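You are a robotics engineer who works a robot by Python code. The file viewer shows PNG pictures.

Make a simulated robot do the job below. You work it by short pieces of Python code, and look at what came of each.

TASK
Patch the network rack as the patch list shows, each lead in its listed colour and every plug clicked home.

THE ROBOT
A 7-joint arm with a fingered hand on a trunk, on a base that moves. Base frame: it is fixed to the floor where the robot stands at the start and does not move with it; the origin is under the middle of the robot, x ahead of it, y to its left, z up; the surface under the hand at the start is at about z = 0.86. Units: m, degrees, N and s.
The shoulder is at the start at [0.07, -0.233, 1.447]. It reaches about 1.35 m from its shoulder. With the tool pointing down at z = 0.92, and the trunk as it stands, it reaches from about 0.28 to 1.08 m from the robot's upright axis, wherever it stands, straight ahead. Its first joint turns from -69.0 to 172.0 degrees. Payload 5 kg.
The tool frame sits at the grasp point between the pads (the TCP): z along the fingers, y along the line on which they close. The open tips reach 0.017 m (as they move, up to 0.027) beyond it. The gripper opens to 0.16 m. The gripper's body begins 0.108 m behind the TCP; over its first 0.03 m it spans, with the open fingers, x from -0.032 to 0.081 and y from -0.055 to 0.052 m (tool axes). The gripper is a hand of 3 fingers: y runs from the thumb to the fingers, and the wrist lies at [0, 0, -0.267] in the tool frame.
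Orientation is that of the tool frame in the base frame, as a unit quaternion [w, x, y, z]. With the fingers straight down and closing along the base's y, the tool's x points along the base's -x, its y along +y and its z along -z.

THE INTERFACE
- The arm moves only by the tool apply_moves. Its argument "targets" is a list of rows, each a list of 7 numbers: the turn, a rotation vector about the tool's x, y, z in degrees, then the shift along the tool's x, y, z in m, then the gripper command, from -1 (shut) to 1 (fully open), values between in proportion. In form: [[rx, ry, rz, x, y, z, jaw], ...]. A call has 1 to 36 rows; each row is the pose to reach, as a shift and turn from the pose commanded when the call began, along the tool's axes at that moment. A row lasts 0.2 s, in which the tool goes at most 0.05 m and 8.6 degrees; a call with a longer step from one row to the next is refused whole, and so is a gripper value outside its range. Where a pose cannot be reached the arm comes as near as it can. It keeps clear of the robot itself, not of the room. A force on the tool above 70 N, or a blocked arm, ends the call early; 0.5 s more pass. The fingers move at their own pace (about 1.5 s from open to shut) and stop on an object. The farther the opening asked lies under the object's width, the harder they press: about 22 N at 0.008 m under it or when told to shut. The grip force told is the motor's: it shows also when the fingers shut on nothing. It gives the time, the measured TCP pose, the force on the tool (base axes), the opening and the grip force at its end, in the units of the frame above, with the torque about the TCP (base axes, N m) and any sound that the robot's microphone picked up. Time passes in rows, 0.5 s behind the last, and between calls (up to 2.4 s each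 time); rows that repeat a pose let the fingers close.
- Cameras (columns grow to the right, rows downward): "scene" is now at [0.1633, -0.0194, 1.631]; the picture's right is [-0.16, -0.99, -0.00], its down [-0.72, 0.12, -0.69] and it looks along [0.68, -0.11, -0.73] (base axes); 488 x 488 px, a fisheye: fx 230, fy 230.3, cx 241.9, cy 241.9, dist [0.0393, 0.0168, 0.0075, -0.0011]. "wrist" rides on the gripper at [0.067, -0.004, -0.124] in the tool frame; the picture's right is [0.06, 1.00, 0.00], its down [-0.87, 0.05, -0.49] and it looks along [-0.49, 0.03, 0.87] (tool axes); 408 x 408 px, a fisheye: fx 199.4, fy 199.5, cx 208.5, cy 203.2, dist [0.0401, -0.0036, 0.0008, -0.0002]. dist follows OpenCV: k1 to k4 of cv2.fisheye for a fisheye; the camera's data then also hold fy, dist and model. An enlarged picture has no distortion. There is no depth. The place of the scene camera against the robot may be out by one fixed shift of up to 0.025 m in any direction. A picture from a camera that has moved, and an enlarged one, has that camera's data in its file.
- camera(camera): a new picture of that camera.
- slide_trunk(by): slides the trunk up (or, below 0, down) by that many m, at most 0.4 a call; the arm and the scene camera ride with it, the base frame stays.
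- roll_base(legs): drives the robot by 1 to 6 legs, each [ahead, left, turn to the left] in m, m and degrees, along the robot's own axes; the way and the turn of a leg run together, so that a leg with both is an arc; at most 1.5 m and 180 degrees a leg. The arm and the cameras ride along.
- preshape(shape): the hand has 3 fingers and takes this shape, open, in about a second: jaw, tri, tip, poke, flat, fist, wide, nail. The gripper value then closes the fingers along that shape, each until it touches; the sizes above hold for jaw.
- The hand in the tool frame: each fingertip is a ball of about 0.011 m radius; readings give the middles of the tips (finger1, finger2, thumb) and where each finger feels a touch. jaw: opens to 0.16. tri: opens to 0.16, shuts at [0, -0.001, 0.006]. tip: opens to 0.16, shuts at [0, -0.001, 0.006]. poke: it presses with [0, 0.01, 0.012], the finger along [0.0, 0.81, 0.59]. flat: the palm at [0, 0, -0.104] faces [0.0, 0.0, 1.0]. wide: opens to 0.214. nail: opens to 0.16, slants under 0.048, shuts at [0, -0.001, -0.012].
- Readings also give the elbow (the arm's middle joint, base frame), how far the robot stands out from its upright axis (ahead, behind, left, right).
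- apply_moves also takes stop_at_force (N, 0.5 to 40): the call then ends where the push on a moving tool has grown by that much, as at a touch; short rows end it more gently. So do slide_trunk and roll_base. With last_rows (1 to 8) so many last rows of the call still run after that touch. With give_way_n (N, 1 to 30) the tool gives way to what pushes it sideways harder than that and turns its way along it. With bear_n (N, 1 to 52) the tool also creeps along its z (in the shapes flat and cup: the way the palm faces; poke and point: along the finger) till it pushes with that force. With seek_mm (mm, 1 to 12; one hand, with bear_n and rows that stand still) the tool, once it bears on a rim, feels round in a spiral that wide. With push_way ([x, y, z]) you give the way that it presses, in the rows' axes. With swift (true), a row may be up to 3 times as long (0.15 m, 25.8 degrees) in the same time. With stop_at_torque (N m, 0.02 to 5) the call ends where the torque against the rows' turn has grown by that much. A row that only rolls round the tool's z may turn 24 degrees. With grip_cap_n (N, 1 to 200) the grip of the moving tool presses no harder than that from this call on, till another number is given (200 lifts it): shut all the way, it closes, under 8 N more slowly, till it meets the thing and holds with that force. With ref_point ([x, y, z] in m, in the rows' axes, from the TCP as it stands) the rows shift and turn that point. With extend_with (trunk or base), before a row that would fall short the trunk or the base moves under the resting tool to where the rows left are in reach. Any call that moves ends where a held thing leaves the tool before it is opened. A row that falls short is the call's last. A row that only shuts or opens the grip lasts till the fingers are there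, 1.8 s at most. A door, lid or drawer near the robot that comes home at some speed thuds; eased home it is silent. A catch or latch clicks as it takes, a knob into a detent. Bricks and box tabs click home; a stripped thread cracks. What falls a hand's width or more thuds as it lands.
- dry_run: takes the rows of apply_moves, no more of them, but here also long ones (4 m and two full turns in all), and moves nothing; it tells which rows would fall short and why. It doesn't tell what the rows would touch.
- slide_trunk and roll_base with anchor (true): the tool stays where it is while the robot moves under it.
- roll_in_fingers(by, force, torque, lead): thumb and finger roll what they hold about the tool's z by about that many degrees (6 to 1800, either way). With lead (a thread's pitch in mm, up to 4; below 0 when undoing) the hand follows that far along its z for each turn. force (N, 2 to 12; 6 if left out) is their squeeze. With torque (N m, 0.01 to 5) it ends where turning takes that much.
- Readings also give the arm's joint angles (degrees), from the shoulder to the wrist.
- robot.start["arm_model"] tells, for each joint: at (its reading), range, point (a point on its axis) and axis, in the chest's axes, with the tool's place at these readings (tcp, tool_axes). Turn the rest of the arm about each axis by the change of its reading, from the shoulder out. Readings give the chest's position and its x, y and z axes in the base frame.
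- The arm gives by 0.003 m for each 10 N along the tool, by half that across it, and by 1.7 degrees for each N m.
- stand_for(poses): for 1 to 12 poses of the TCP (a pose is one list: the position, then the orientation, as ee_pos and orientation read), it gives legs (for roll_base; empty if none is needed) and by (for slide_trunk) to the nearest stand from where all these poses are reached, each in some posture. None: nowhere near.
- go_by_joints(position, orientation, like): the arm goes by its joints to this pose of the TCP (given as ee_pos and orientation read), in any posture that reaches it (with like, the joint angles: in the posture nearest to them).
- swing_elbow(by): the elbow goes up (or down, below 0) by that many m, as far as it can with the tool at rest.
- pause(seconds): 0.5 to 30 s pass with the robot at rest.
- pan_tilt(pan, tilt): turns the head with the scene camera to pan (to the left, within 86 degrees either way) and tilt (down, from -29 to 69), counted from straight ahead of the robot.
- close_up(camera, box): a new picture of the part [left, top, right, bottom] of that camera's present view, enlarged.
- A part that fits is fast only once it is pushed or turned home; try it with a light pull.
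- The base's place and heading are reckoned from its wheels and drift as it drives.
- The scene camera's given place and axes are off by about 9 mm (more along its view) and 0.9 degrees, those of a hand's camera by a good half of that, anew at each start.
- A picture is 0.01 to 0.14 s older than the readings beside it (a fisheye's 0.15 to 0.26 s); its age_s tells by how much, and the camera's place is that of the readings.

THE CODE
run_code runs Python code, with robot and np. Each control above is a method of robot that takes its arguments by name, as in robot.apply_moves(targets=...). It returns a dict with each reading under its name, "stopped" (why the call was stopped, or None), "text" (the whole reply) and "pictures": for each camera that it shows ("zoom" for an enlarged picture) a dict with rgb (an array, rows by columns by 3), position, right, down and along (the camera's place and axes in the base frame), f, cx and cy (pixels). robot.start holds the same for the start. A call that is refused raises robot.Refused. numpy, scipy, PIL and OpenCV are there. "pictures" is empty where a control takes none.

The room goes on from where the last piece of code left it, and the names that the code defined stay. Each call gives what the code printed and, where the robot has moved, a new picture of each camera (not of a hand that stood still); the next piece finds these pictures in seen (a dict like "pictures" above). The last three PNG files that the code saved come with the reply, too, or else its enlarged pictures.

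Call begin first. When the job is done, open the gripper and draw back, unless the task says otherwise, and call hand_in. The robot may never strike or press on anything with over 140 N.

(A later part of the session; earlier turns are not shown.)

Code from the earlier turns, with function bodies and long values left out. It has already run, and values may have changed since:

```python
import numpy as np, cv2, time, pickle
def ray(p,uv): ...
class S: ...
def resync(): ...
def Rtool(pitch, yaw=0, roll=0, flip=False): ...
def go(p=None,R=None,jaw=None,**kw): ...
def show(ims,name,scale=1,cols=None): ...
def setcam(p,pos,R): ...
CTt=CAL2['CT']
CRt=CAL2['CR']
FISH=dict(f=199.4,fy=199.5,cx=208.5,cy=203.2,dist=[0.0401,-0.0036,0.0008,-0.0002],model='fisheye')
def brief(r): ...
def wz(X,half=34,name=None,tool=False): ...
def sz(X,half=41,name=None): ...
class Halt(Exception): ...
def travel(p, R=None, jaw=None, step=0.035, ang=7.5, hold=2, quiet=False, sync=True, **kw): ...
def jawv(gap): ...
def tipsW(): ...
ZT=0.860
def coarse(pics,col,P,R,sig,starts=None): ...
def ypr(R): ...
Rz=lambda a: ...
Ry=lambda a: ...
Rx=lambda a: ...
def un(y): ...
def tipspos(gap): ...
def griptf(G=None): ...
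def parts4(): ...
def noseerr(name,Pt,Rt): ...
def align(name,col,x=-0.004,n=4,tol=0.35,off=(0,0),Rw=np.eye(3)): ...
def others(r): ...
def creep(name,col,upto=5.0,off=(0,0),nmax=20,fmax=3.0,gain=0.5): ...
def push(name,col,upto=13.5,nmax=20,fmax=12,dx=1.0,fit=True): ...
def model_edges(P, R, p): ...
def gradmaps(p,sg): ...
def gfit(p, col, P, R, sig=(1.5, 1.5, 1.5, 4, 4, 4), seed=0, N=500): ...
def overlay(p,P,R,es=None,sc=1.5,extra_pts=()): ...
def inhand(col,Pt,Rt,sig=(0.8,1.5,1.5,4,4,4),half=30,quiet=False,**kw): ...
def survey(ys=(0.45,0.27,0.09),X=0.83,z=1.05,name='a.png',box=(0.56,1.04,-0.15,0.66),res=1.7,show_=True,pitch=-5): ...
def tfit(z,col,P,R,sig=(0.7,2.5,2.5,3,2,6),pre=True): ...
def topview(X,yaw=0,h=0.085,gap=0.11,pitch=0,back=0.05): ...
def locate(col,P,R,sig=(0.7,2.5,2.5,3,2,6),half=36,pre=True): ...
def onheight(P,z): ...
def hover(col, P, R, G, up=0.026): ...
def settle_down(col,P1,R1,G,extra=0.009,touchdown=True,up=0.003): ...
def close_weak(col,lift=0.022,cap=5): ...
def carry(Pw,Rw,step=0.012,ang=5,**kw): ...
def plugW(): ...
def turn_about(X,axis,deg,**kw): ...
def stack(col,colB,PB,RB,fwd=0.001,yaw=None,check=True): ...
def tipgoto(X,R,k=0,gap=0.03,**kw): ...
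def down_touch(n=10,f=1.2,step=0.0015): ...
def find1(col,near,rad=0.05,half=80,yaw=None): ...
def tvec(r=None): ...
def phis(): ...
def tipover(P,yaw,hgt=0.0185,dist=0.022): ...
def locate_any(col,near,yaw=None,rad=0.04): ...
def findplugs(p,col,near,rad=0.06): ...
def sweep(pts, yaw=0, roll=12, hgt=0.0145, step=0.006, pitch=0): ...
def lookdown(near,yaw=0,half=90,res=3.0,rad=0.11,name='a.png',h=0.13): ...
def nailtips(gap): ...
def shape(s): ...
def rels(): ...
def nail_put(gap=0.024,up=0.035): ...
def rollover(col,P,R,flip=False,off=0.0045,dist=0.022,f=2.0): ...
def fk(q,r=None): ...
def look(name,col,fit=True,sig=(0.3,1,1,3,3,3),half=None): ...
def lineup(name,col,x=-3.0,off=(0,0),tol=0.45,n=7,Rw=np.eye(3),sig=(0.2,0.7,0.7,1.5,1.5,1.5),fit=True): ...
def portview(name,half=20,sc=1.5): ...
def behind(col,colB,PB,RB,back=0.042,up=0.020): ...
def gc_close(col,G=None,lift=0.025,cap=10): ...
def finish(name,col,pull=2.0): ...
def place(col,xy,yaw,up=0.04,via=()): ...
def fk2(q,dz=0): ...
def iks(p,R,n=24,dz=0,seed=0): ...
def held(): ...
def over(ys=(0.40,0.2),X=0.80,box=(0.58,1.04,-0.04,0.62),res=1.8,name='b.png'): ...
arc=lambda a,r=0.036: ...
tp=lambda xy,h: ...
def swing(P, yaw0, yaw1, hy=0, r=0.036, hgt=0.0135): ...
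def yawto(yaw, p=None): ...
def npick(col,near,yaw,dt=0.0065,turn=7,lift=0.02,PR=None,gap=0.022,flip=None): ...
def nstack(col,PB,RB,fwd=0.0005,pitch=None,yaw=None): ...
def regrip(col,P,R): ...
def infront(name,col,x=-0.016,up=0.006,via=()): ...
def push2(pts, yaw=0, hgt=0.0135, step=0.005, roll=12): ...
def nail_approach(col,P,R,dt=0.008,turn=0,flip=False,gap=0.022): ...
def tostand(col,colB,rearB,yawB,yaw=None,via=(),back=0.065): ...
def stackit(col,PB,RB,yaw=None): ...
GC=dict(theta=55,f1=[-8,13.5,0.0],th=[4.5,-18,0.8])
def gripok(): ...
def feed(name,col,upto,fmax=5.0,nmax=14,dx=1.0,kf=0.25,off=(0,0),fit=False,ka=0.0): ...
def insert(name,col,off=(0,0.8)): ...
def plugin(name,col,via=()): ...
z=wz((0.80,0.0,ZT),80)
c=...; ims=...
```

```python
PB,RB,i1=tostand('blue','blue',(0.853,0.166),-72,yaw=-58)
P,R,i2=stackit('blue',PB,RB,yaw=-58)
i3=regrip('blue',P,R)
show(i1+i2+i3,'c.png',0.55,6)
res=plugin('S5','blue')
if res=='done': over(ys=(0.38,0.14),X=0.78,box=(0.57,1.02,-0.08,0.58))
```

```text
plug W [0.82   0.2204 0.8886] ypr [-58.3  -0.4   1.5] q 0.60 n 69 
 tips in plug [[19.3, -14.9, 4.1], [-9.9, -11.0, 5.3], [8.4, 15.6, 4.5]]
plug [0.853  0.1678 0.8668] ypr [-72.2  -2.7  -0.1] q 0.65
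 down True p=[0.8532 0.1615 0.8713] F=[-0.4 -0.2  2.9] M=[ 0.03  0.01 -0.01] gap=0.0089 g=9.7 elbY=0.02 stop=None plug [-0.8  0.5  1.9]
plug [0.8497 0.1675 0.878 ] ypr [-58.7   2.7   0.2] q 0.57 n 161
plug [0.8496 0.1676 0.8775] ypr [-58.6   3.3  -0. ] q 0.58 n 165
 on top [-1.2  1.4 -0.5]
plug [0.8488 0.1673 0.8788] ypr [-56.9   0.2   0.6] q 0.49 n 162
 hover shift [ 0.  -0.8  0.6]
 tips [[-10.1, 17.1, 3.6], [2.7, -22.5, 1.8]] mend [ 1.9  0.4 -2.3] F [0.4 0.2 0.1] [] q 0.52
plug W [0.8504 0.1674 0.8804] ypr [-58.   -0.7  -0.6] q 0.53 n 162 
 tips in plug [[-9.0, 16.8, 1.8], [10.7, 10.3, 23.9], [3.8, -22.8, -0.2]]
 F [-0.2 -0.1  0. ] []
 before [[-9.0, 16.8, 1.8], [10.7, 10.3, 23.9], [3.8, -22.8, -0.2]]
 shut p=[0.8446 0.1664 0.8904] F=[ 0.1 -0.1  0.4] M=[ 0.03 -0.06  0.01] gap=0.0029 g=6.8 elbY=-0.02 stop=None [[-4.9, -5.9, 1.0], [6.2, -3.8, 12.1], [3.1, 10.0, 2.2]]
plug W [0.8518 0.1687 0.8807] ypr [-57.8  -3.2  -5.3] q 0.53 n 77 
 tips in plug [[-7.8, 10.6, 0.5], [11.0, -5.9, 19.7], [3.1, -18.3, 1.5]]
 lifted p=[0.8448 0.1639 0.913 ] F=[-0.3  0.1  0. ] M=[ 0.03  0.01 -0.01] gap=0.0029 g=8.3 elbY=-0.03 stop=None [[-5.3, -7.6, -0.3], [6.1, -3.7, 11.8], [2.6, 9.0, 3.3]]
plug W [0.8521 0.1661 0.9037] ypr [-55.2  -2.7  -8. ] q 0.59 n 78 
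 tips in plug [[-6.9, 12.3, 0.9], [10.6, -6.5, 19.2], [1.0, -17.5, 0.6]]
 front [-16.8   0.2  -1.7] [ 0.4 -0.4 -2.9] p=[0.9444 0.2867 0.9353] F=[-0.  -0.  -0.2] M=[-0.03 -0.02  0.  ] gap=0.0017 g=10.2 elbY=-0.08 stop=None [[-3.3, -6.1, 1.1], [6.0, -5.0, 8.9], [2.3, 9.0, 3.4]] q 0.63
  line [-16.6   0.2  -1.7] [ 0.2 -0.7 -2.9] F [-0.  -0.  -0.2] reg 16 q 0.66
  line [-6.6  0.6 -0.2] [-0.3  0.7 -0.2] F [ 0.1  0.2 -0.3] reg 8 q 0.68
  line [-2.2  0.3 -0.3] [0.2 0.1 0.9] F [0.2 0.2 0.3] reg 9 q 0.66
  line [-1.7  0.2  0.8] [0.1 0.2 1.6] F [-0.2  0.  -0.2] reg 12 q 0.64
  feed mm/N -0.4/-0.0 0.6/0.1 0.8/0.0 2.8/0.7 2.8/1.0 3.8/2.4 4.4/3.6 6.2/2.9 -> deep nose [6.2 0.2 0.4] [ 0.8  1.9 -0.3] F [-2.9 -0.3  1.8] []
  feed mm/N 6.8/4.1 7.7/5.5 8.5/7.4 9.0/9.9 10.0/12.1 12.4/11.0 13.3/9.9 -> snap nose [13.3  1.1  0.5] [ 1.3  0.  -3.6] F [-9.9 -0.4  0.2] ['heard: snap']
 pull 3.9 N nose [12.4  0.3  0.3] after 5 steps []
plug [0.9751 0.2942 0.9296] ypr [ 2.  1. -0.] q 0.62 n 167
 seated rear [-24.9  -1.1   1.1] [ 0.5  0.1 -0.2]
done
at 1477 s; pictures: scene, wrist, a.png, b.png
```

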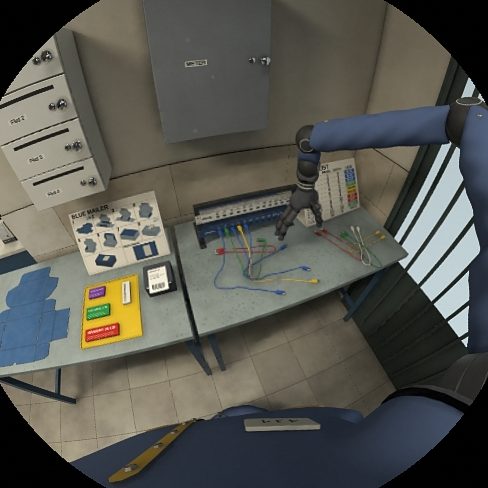

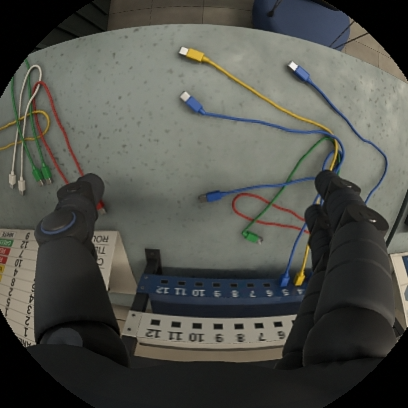

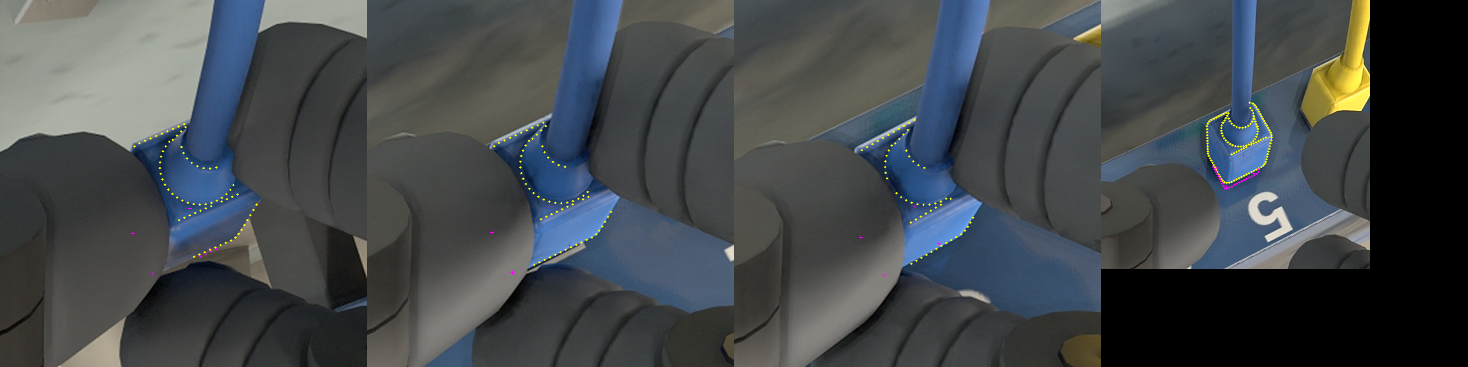

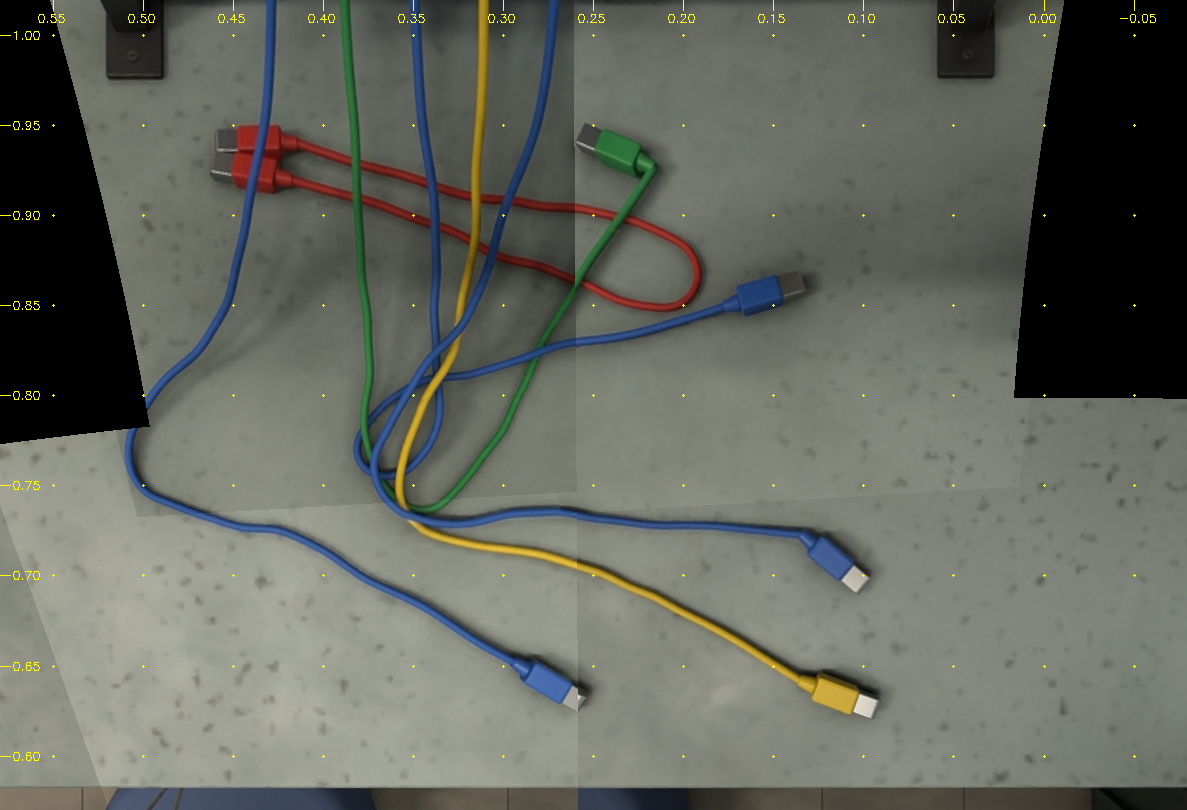

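```python
src='''
def nail_approach(col,P,R,dt=0.008,turn=0,flip=False,gap=0.022):
    Rl=Rz(ypr(R)[0]); Rw=Rl@Rtool(0,yaw=turn,flip=flip)
    tgt=lambda P,h: np.array([P[0],P[1],ZT+h])+Rl@[dt,0,0]
    if S.r['shape']!='nail':
        if S.p[2]<ZT+0.05: travel([S.p[0],S.p[1],ZT+0.06],quiet=True,hold=0)
        travel(tgt(P,0.075),Rw,quiet=True,hold=0); shape('nail')
    if S.jaw>jawv(0.04): go(jaw=jawv(0.036),hold=2,quiet=True)
    if np.linalg.norm((S.p-tgt(P,0))[:2])>0.01: travel(tgt(P,0.06),Rw,quiet=True,hold=0)
    travel(tgt(P,0.025),Rw,quiet=True,step=0.02,jaw=jawv(0.036))
    P1,R1,im0=locate(col,P,R,sig=(0.7,2,2,3,2,3)); P1=onheight(P1,P[2])
    resync(); go(tgt(P1,0.017),Rw,jaw=jawv(gap),hold=2,step=0.01,quiet=True)
    Pt,Rt,im,z=inhand(col,S.R.T@(P1-S.p),S.R.T@R1,sig=(0.5,2,2,2,2,2),half=40,quiet=True); Pw=onheight(S.p+S.R@Pt,P[2]); Rw2=S.R@Rt
    d=tgt(Pw,0)-S.p; d[2]=0; d=np.clip(d,-0.004,0.004)*0.8
    for k in range(3):
        go(S.cp+d*(k==0)+[0,0,-0.0045],step=0.005,hold=1,quiet=True)
        if S.F[2]>3: break
    ok=S.F[2]>3 or down_touch(7,2.0); h=np.round((tipsW()[:,2]-ZT)*1000,1); print(' down',ok,'F',np.round(S.F,1),h)
    S.Pt,S.Rt,im,z=inhand(col,S.R.T@(Pw-S.p),S.R.T@Rw2,sig=(0.5,2,2,2,2,2),half=40,quiet=True)
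    if h.mean()>15.3 or not ok:
        go(S.cp+[0,0,0.03],step=0.01,quiet=True); show([im0,im],'a.png'); raise Halt('fingers stand on something')
    return [im0,im]
def nailview(near,yaw,flip=False,h=0.085,back=0.03):
    # changes to the nail shape high up and away from the rack, then looks down with the fingers near shut
    hy=yaw+180*flip
    if S.p[2]<ZT+0.07: travel([S.p[0],S.p[1],ZT+0.09],quiet=True,hold=0)
    if S.r['shape']!='nail':
        if S.p[0]>0.87 or S.p[2]<ZT+0.13: travel([min(S.p[0],0.86),S.p[1],max(S.p[2],ZT+0.15)],quiet=True,hold=0)
        shape('nail')
    if S.jaw>jawv(0.05): go(jaw=jawv(0.036),hold=0,quiet=True)
    yawto(hy); p=np.array([near[0],near[1],ZT+h])+Rz(hy)@[back,0,0]; p[0]=min(p[0],0.935)
    if np.linalg.norm((S.p-p)[:2])>0.06: travel([p[0],p[1],max(S.p[2],ZT+0.12)],Rtool(0,yaw=hy),quiet=True,hold=0)
    travel(p,Rtool(0,yaw=hy),jaw=jawv(0.036),quiet=True)
def npick(col,near,yaw,dt=0.0065,turn=7,lift=0.02,PR=None,gap=0.022,flip=None):
    ims=[]; yaw=ypr(PR[1])[0] if PR is not None else yaw
    if flip is None: flip=not(-110<(yaw+180)%360-180<150)
    nailview(near if PR is None else PR[0],yaw,flip)
    if PR is None: P,R,im=locate_any(col,near,yaw); ims.append(im)
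    else: P,R=PR
    S.PR=(P,R)
    if abs(ypr(R)[2])>50: show(ims,'a.png'); raise Halt('on its side')
    ims+=nail_approach(col,P,R,dt=dt,turn=-turn if flip else turn,gap=gap,flip=flip)[1:]
    r=go(jaw=-1,hold=3,grip_cap_n=10,quiet=True)
    r=go(S.cp+[0,0,lift],step=0.007,hold=2,quiet=True); print(' lifted',brief(r),rels())
    Rt=S.R.T@Rz(ypr(S.R@S.Rt)[0]); S.Pt,S.Rt,im,z=inhand(col,S.Pt,Rt,sig=(0.7,2,2,4,4,4),half=40); ims.append(im)
    if not held() or None in rels(): show(ims,'a.png'); raise Halt('poor pinch')
    return ims
'''
open('h52.py','w').write(src); exec(src)
travel([0.88,0.22,1.02],Rtool(0,yaw=62),quiet=True); P,R,im0=locate_any('green',(0.935,0.236),62)
c=swing(P,ypr(R)[0],-22,hy=90)
nailview(c,-28); P,R,im1=locate_any('green',c,-28); show([im0,im1,wz(P,100)],'a.png')
```

```text
plug [0.9297 0.2245 0.8667] ypr [65.1  3.1 -0.4] q 0.57
plug [0.9368 0.2158 0.8661] ypr [-32.1   3.5   1.9] q 0.53
at 1499 s; pictures: scene, wrist, a.png
```

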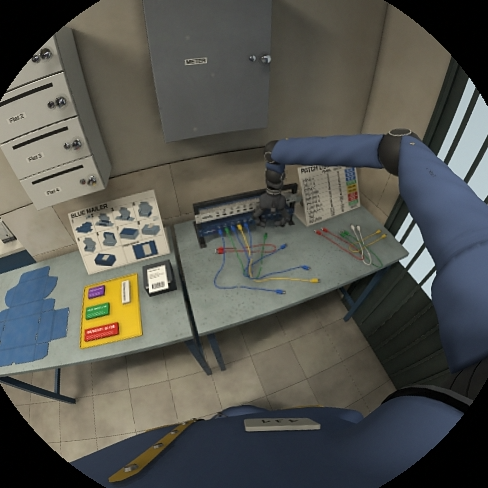

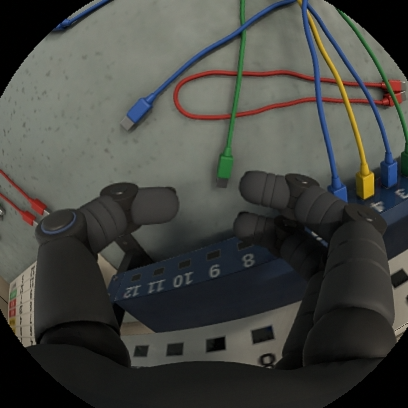

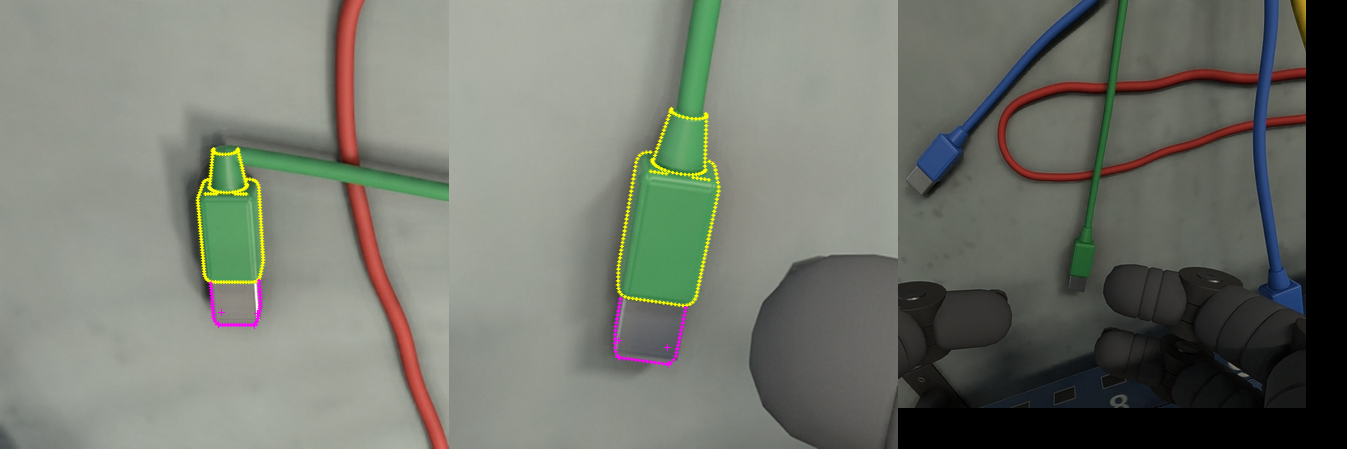

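```python
c=setcam(FISH,CTt,CRt)
for nm,uv,x in [('thumb PIP',(57,222),0.012),('thumb PIP outer',(36,228),0.0),('thumb DIP',(118,190),0.011),('f1 PIP',(362,218),0.027),('f1 PIP outer',(386,226),0.015),('f1 DIP',(298,182),0.026)]:
    o,d=ray(c,uv); print(nm,np.round((o+d*(x-o[0])/d[0])*1000,1))
print(S.tips*1000)
```

```text
thumb PIP [ 12.  -74.8 -55.6]
thumb PIP outer [   0.  -102.9  -49.1]
thumb DIP [ 11.  -56.1 -17. ]
f1 PIP [ 27.   67.3 -60.8]
f1 PIP outer [ 15.  105.1 -49.7]
f1 DIP [ 26.   48.9 -24.1]
[[ 15.   28.  -12.4]
 [-14.7  28.  -11.9]
 [  0.2 -30.6 -12.7]]
at 1499 s; pictures: none, as the robot has not moved
```

```python
Rl=Rz(ypr(R)[0]); a=P+Rl@[0.005,0.023,0]; b=P+Rl@[0.005,-0.028,0]
travel([0.86,0.2,1.03],quiet=True)
push2([a[:2],b[:2]],yaw=80,step=0.004)
nailview((0.90,0.17),-40); P,R,im1=locate_any('green',(0.922,0.17),-35); show([im1,wz(P,100)],'a.png')
```

```text
push [ 0.8 -0.6 -0.3] [0.9268 0.1874 0.8731] [-0.1 -0.2 -0.2] None
plug [0.9104 0.1857 0.8659] ypr [-61.6   2.9  -0.7] q 0.53
at 1527 s; pictures: scene, wrist, a.png
```

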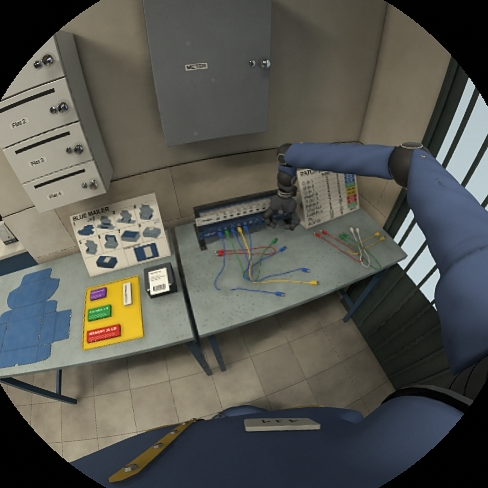

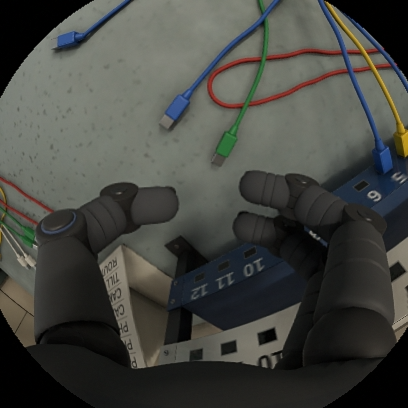

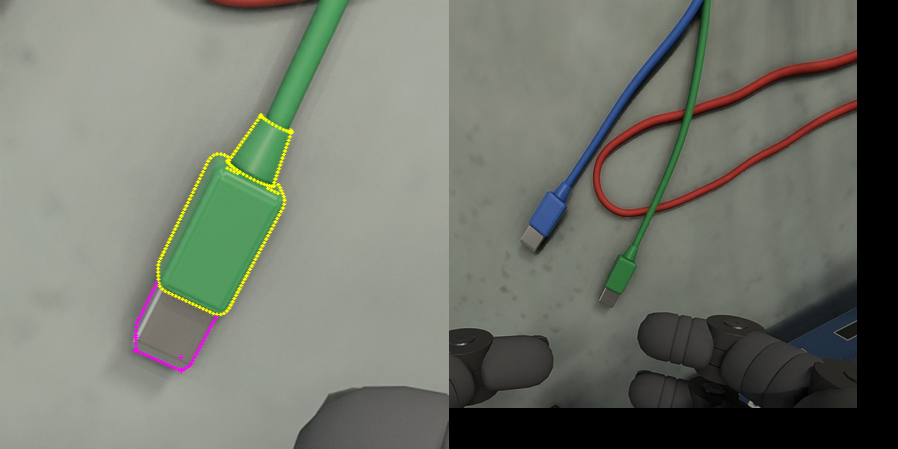

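```python
src='''
def safeshape(s,jaw=None):
    if S.r['shape']!=s:
        if S.p[2]<ZT+0.07: travel([S.p[0],S.p[1],ZT+0.08],quiet=True,hold=0)
        if S.p[0]>0.86 or S.p[2]<ZT+0.12: travel([min(S.p[0],0.85),S.p[1],max(S.p[2],ZT+0.13)],quiet=True,hold=0)
        shape(s)
    if jaw is not None: go(jaw=jaw,hold=1,quiet=True)
def regrip(col,P,R):
    safeshape('tip',jawv(0.05)); yaw=ypr(R)[0]
    yawto(max(yaw+10,-50)); travel(S.p,Rtool(0,yaw=max(yaw+10,-50)),quiet=True,hold=0)
    P1,R1,im=hover(col,P,R,GC)
    if abs(P1[2]-P[2])>0.004: show([im],'a.png'); raise Halt('plug not on the stand?')
    im2=settle_down(col,P1,R1,GC,touchdown=False); return [im,im2]
def over(ys=(0.38,0.14),X=0.78,box=(0.57,1.02,-0.08,0.58),res=1.7,name='b.png',z=1.05):
    if S.jaw<-0.95 and S.r['gripper_force']>2 and any(t is not None for t in rels()): raise Halt('still holding')
    safeshape('tip'); yawto(0); return survey(ys=ys,X=X,res=res,box=box,name=name,z=z)
'''
open('h53.py','w').write(src); exec(src)
PG=(P.copy(),R.copy())
i0=npick('blue',(0.856,0.156),-72,flip=True)
PB,RB,i1=tostand('blue','green',(0.910,0.186),-62,yaw=-52)
P,R,i2=stackit('blue',PB,RB,yaw=-52)
i3=regrip('blue',P,R)
show(i0[1:]+i1[1:]+i2+i3,'a.png',0.7,4)
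```

```text
plug [0.8516 0.1706 0.8661] ypr [-75.1   0.6   0.3] q 0.70
plug [0.8529 0.1714 0.8671] ypr [-74.9   1.9   0.7] q 0.64 n 161
 down True F [ 0.9 -0.9  3.5] [ 9.6 10.1 12. ]
 lifted p=[0.8557 0.1657 0.8775] F=[ 0.1 -0.1  0.4] M=[-0.01 -0.   -0.03] gap=0.0081 g=10.0 elbY=0.00 stop=None [[-0.3, -8.0, -0.4], [0.2, -9.4, 2.6], [1.5, 9.5, 1.9]]
plug W [0.854  0.1715 0.8864] ypr [-75.4   5.1   4.2] q 0.62 n 79 
 tips in plug [[18.5, -15.5, 5.9], [-10.7, -10.4, 3.0], [7.4, 16.8, 4.8]]
plug W [0.8683 0.2363 0.8873] ypr [-51.7  -0.3  -1. ] q 0.75 n 78 
 tips in plug [[18.5, -15.6, 5.8], [-10.8, -10.4, 3.0], [7.4, 16.7, 5.1]]
plug [0.9135 0.1867 0.8656] ypr [-55.8   3.    1.3] q 0.66
 down True p=[0.917  0.1806 0.8702] F=[-0.5 -0.1  3. ] M=[ 0.04 -0.01  0.02] gap=0.0082 g=10.2 elbY=0.07 stop=None plug [ 0.1 -0.  -0.3]
plug [0.9134 0.1875 0.8791] ypr [-51.1   3.3  -2.3] q 0.24 n 161
plug [0.9134 0.1876 0.8791] ypr [-51.3   4.7  -1.6] q 0.25 n 161
 on top [0.2 1.7 0.1]
plug [0.912  0.201  0.8734] ypr [-47.2   5.8  -4.2] q 0.19 n 175
 hover shift [ -0.   10.7 -11. ]
Traceback (most recent call last):
  File "code147", line 23, in <module>
    i3=regrip('blue',P,R)
Halt: plug not on the stand?
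at 1569 s; pictures: scene, wrist, a.png
```

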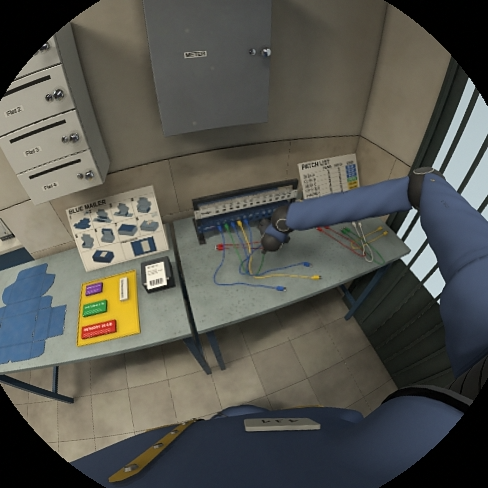

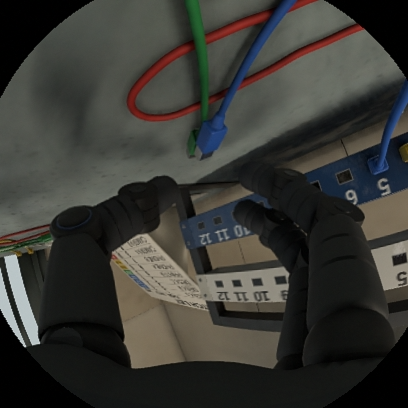

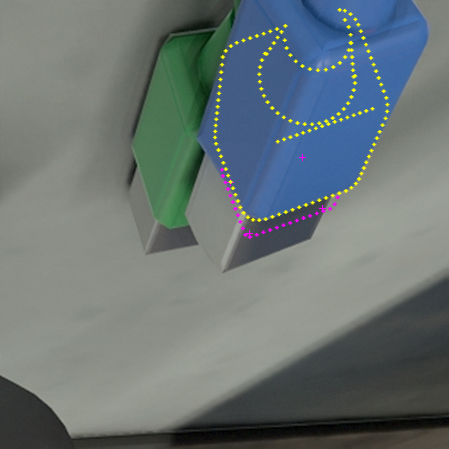

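```python
a=wz(P,60)
travel(S.p+[-0.02,0.01,0.06],quiet=True,hold=0); travel([0.89,0.15,0.97],Rtool(0,yaw=-30),jaw=jawv(0.06),quiet=True)
show([a,wz(P,45),sz(P,20)],'a.png',1.2)
```

```text
at 1574 s; pictures: scene, wrist, a.png
```

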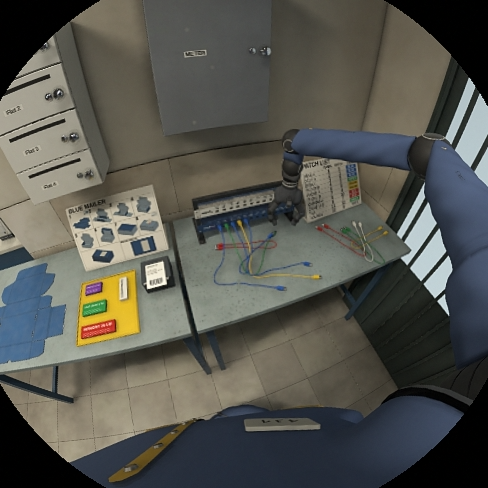

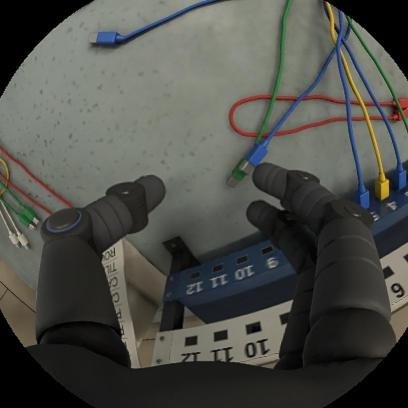

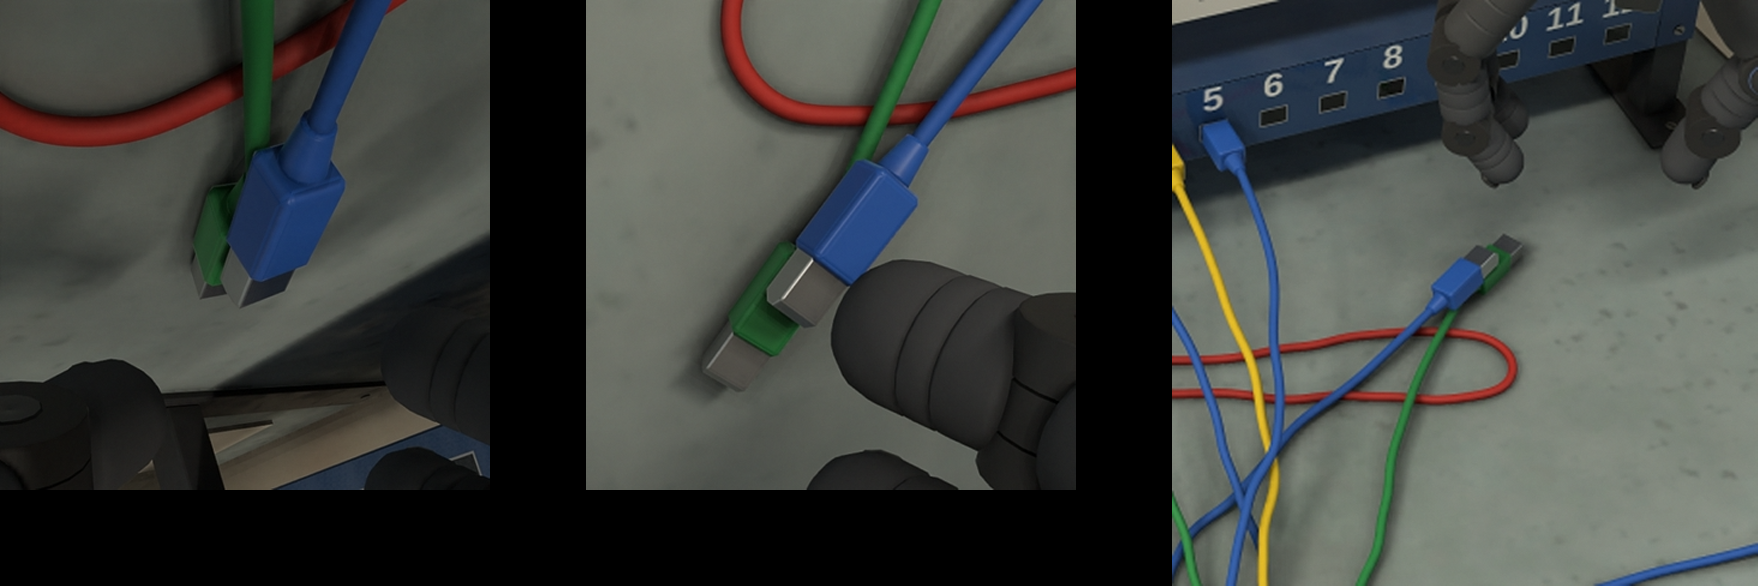

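```python
za=a; travel([0.87,0.19,0.97],Rtool(0,yaw=-50),quiet=True); zb=wz(P+[-0.005,0.012,0],40)
best=[]
for roll in (-45,-30,-15,15,30):
    P0=np.array([0.907,0.206,ZT+0.016]); R0=Rz(-65)@Rx(roll)
    Pc,Rc,sc=coarse([za,zb],'blue',P0,R0,(4,4,4,6,6,8))
    P2,R2,inf=gfit(zb,'blue',Pc,Rc,(0.7,1,1,4,4,4)); P3,R3,inf3=gfit(za,'blue',P2,R2,(0.7,1.5,1.5,2,2,2)); print(roll,np.round(P3,4),ypr(R2),ypr(R3),'%.2f %.2f'%(inf['q'],inf3['q'])); best.append((inf['q']+inf3['q'],P3,R3))
_,P,R=max(best,key=lambda b:b[0]); show([overlay(za,P,R),overlay(zb,P,R)],'a.png')
```

```text
-45 [0.9073 0.2112 0.8716] [-64.5 -15.9 -31. ] [-64.7 -12.4 -21.6] 0.64 0.40
-30 [0.9073 0.2111 0.8717] [-64.1 -14.3 -21.9] [-64.6 -11.1 -15.1] 0.64 0.55
-15 [0.9068 0.2111 0.8722] [-63.4 -10.9 -15. ] [-63.4  -9.8 -12.7] 0.64 0.59
15 [0.9065 0.2114 0.8714] [-63.   -8.1  36.4] [-65.4  -7.1  34. ] 0.51 0.30
30 [0.9068 0.2114 0.872 ] [-63.   -9.8  46.5] [-64.3 -11.4  55.7] 0.59 0.38
at 1576 s; pictures: scene, wrist, a.png
```

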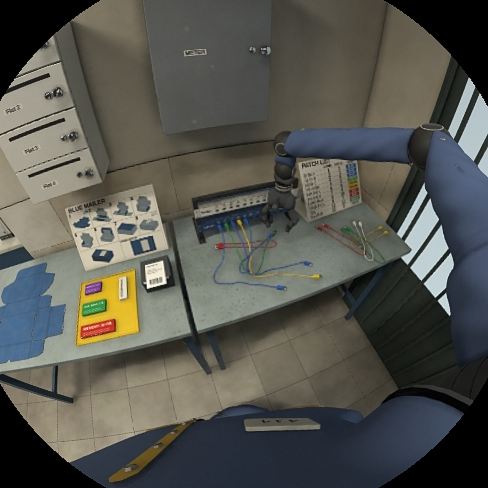

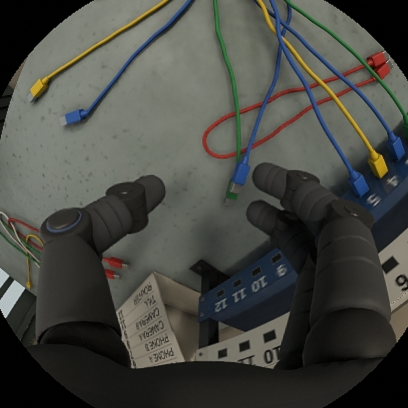

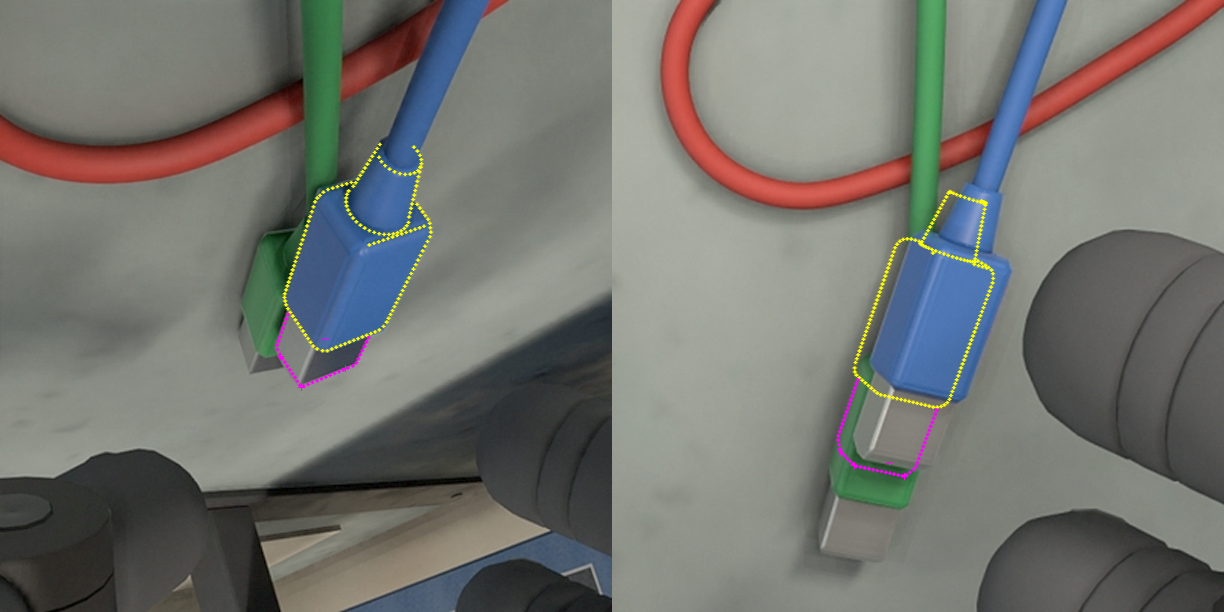

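```python
P=np.array([0.9085,0.2125,0.872]); R=Rz(-63.4)@Ry(-10)@Rx(-13)
gp,gR,gap=griptf(GC); Rh=Rz(-63.4)@Ry(-3)@Rx(-2)@gR
mid=(np.array(GC['f1'])+np.array(GC['th']))/2000; t=tipspos(gap+0.009); tm=(t[0]+t[2])/2
tgt=P+R@mid-Rh@tm
travel(tgt+[0,0,0.05],Rh,jaw=jawv(0.04),quiet=True,hold=0); travel(tgt+[0,0,0.018],Rh,jaw=jawv(gap+0.010),quiet=True,step=0.01)
Pt,Rt,im0,z=inhand('blue',S.R.T@(P-S.p),S.R.T@R,sig=(0.7,2,2,3,3,3)); P,R=S.p+S.R@Pt,S.R@Rt; tgt=P+R@mid-Rh@tm
resync(); go(tgt+[0,0,0.005],Rh,step=0.004,hold=2,quiet=True)
for i in range(4):
    S.Pt,S.Rt,im,z=inhand('blue',S.R.T@(P-S.p),S.R.T@R,sig=(0.3,1.5,1.5,2,2,2),quiet=True); have=(S.tips-S.Pt)@S.Rt; d=mid-(have[0]+have[2])/2
    print(np.round(have*1000,1).tolist(),np.round(S.F,1),np.round((tipsW()[:,2]-ZT)*1000,1))
    if np.abs(d).max()<0.001 or S.F[2]>1.5: break
    go(S.cp+R@np.clip(d,-0.002,0.002),hold=2,quiet=True)
show([im0,im],'a.png')
```

```text
plug W [0.9063 0.2104 0.8732] ypr [-63.2  -9.9 -13.4] q 0.61 n 136 
 tips in plug [[-6.5, 16.5, 22.7], [14.2, 6.4, 40.2], [4.5, -19.5, 13.3]]
[[-6.9, 16.5, 10.4], [14.8, 8.0, 28.2], [5.6, -23.6, -1.1]] [-0.4 -0.1 -0.3] [18.8 41.4 17.9]
[[-8.8, 17.5, 8.1], [13.0, 9.5, 25.9], [3.7, -22.6, -2.8]] [ 0.1 -0.   0.4] [17.2 39.7 16.3]
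[[-8.3, 18.1, 6.9], [13.5, 10.0, 24.8], [4.2, -22.1, -4.0]] [-0.9  0.3  1.3] [16.  38.5 15.1]
[[-7.7, 17.9, 6.3], [14.0, 9.7, 24.2], [4.6, -23.1, -2.8]] [-0.7  0.7  1.8] [15.2 37.7 16.3]
at 1583 s; pictures: scene, wrist, a.png
```

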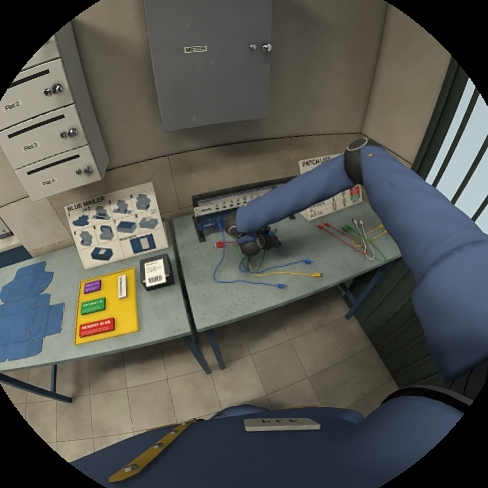

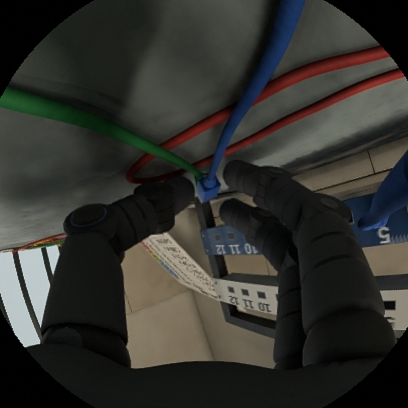

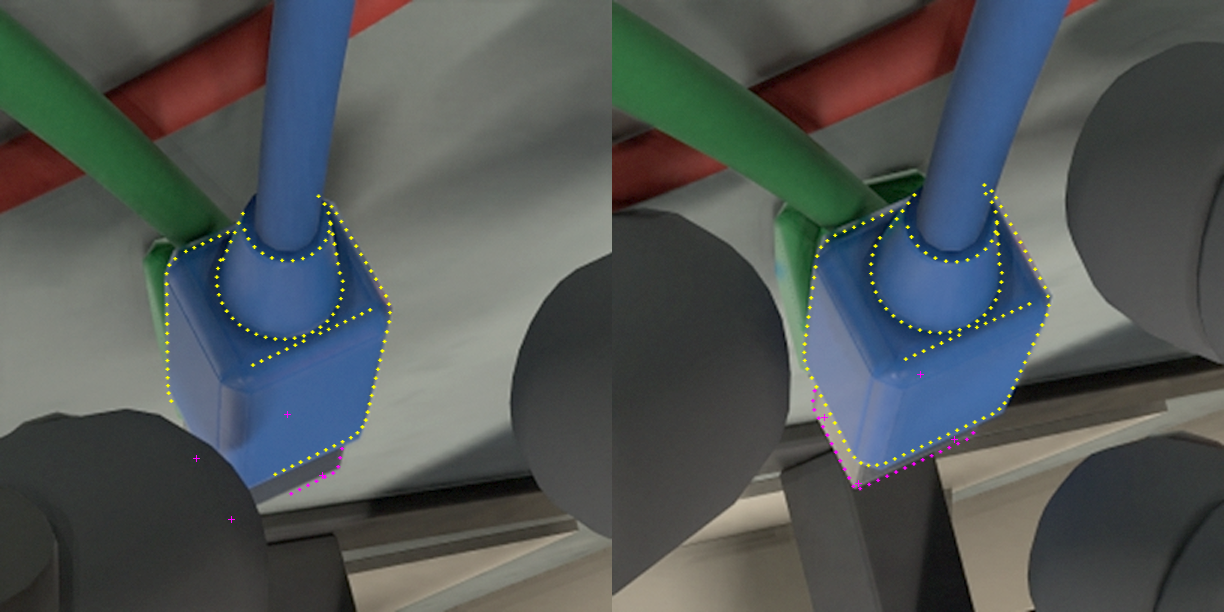

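```python
go(S.cp+[0,0,-0.001],hold=1,quiet=True); print(S.F,rels())
r=go(jaw=jawv(0.001),hold=4,grip_cap_n=10,quiet=True); print(' shut',brief(r),rels())
S.Pt,S.Rt,im1,z=inhand('blue',S.Pt,S.Rt,sig=(0.5,2,2,6,6,6))
r=go(S.cp+[0,0,0.012],step=0.006,hold=2,quiet=True); print(' lifted',brief(r),rels())
S.Pt,S.Rt,im2,z=inhand('blue',S.Pt,S.Rt,sig=(0.5,2,2,5,5,5)); print(gripok()); show([im1,im2],'a.png')
```

```text
[-1.3707  0.4484  4.7   ] [None, None, [6.3, -4.1, 14.0]]
 shut p=[0.9026 0.2105 0.8836] F=[-0.5  0.9  5.1] M=[-0.12 -0.12  0.03] gap=0.0036 g=9.6 elbY=0.12 stop=None [[-3.7, -6.0, 0.0], [5.4, -3.4, 11.2], [1.0, 8.0, 4.1]]
plug W [0.9085 0.2119 0.8735] ypr [-64.3  -7.9  -9.9] q 0.67 n 61 
 tips in plug [[-6.8, 11.7, 2.2], [14.0, -3.0, 18.1], [4.0, -17.4, 0.6]]
 lifted p=[0.9028 0.2099 0.8929] F=[-0.2  0.1 -0.3] M=[-0.02 -0.01 -0.01] gap=0.0028 g=7.0 elbY=0.11 stop=None [[-4.9, -6.9, 1.9], [6.1, -5.6, 6.6], [1.3, 8.3, 3.2]]
plug W [0.9091 0.2115 0.8829] ypr [-63.6  -3.4 -11.4] q 0.61 n 71 
 tips in plug [[-7.5, 11.6, 2.3], [12.4, -8.1, 18.1], [2.7, -17.1, 0.1]]
True
at 1586 s; pictures: scene, wrist, a.png
```

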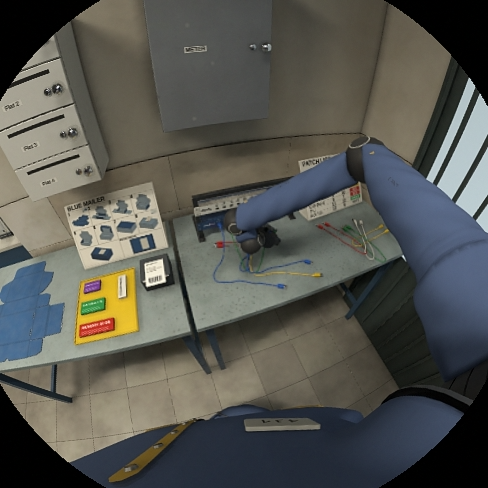

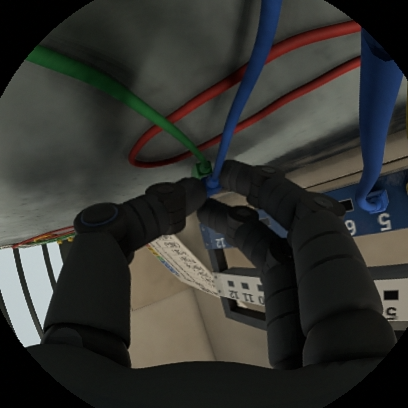

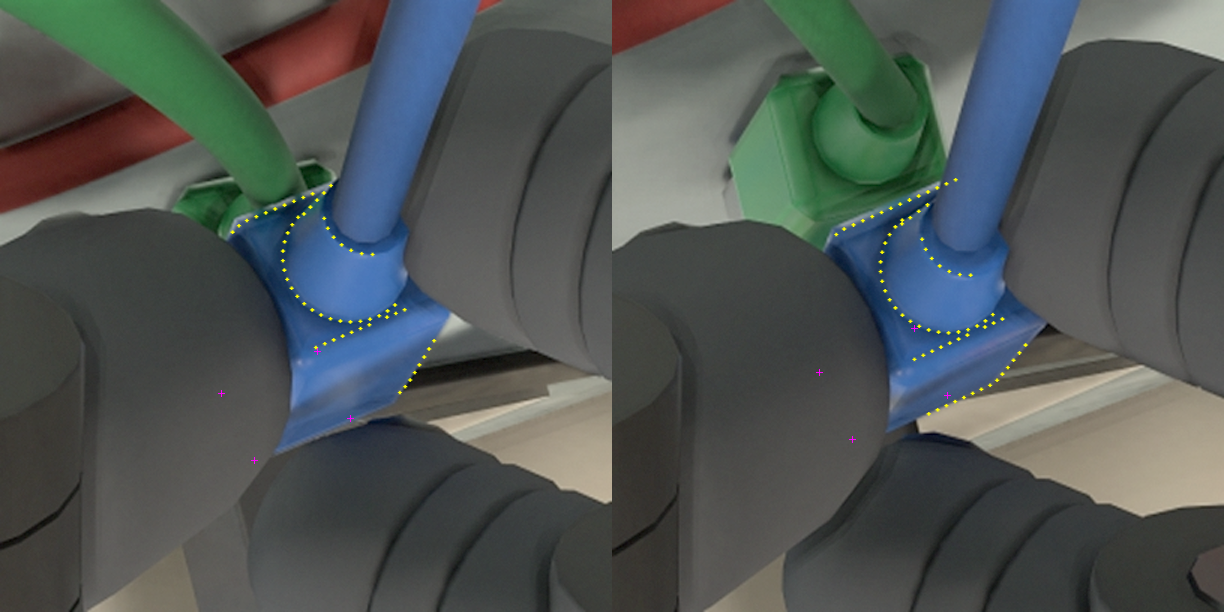

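```python
infront('P1','blue',via=[(0.90,0.21,0.93,-55),(0.88,0.23,1.02,-20),(0.89,0.33,1.03,0)]); a=sz((0.87,0.35,0.93),50)
res,ims=insert('P1','blue'); print(res)
if res=='done': travel([0.87,0.36,1.12],Rtool(10),jaw=jawv(0.06),quiet=True); over(z=1.10)
show([a]+ims,'a.png',0.7,4)
```

```text
front [-15.5   0.3   0.3] [ 0.5 -0.2 -2.5] p=[0.9467 0.412  1.0235] F=[ 0.1 -0.4 -0. ] M=[ 0.02 -0.03  0.  ] gap=0.0000 g=7.0 elbY=-0.05 stop=None [[-5.4, -5.8, 1.3], None, [2.6, 7.8, 3.3]] q 0.52
  line [-15.3   0.3   0.2] [ 0.4  0.7 -1.7] F [ 0.1 -0.4 -0. ] reg 20 q 0.51
  line [-5.6  1.5  0.2] [-0.4 -0.   1. ] F [-0.2 -0.4 -0.4] reg 8 q 0.50
  line [-3.   0.2  1.5] [-1.1 -0.2  1.4] F [-0.6 -0.1 -0.4] reg 8 q 0.49
  feed mm/N -2.1/0.4 -0.8/0.5 0.3/0.2 0.5/0.5 1.6/0.4 2.5/1.4 3.0/2.5 3.4/3.3 3.9/4.5 5.6/4.1 -> deep nose [5.6 0.6 0.6] [ 1.1 -0.4 -2.9] F [-4.1 -0.4 -0.6] []
  feed mm/N 6.5/4.8 6.7/6.0 7.5/7.2 8.7/10.6 9.4/12.3 9.5/12.8 12.3/10.6 -> snap nose [12.3  0.5  0.8] [ 0.2 -1.9 -3.5] F [-10.6  -1.5  -0.1] ['heard: snap']
 pull 2.3 N nose [11.1  0.8  0.7] after 5 steps []
plug [0.9749 0.4193 1.0136] ypr [ 1.1 -0.9 -1.7] q 0.56 n 170
 seated rear [-25.1  -0.7  -0.3] [-0.  -0.4  0.2]
done
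at 1627 s; pictures: scene, wrist, b.png, a.png
```

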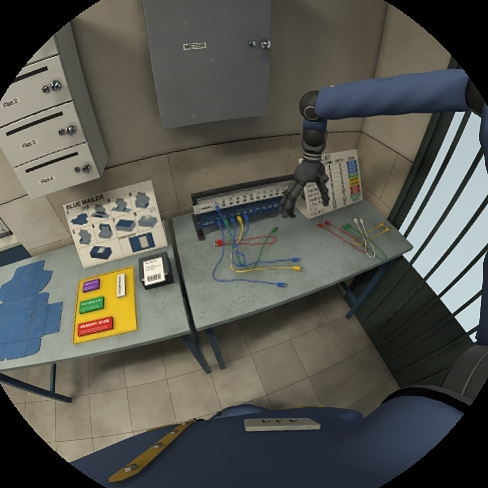

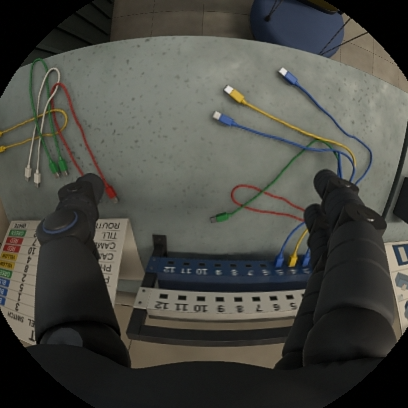

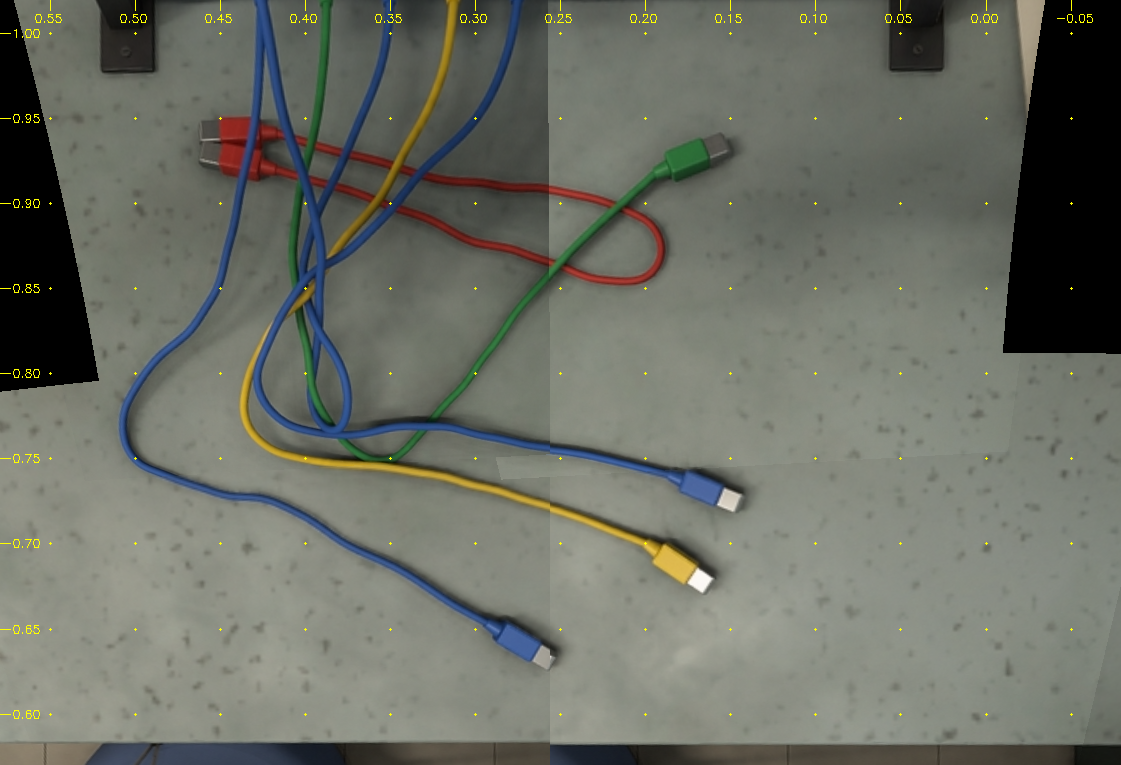

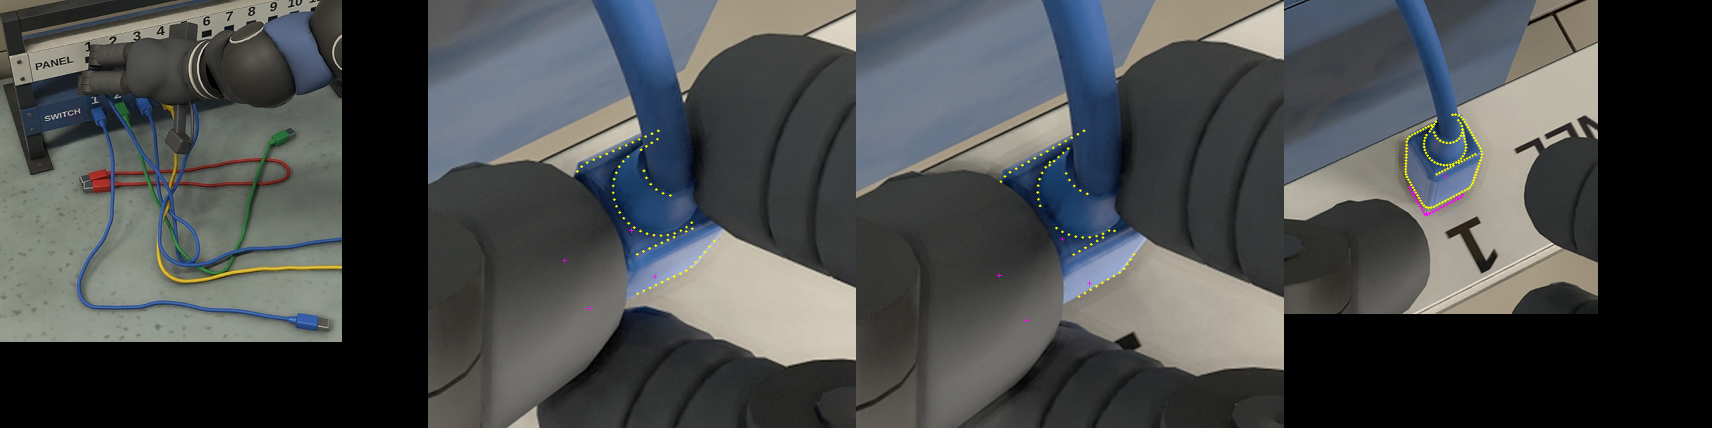

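```python
push2([(0.932,0.212),(0.882,0.197)],yaw=75,step=0.004,hgt=0.0125)
nailview((0.87,0.17),-45); P,R,im1=locate_any('green',(0.895,0.17),-50); show([im1,wz(P,100)],'a.png')
```

```text
push [-0.5  0.3  0.1] [0.8828 0.1982 0.8718] [-0.6  0.   0.1] None
plug [0.893  0.1702 0.8661] ypr [ 4.5  2.9 -0.2] q 0.50
at 1649 s; pictures: scene, wrist, a.png
```

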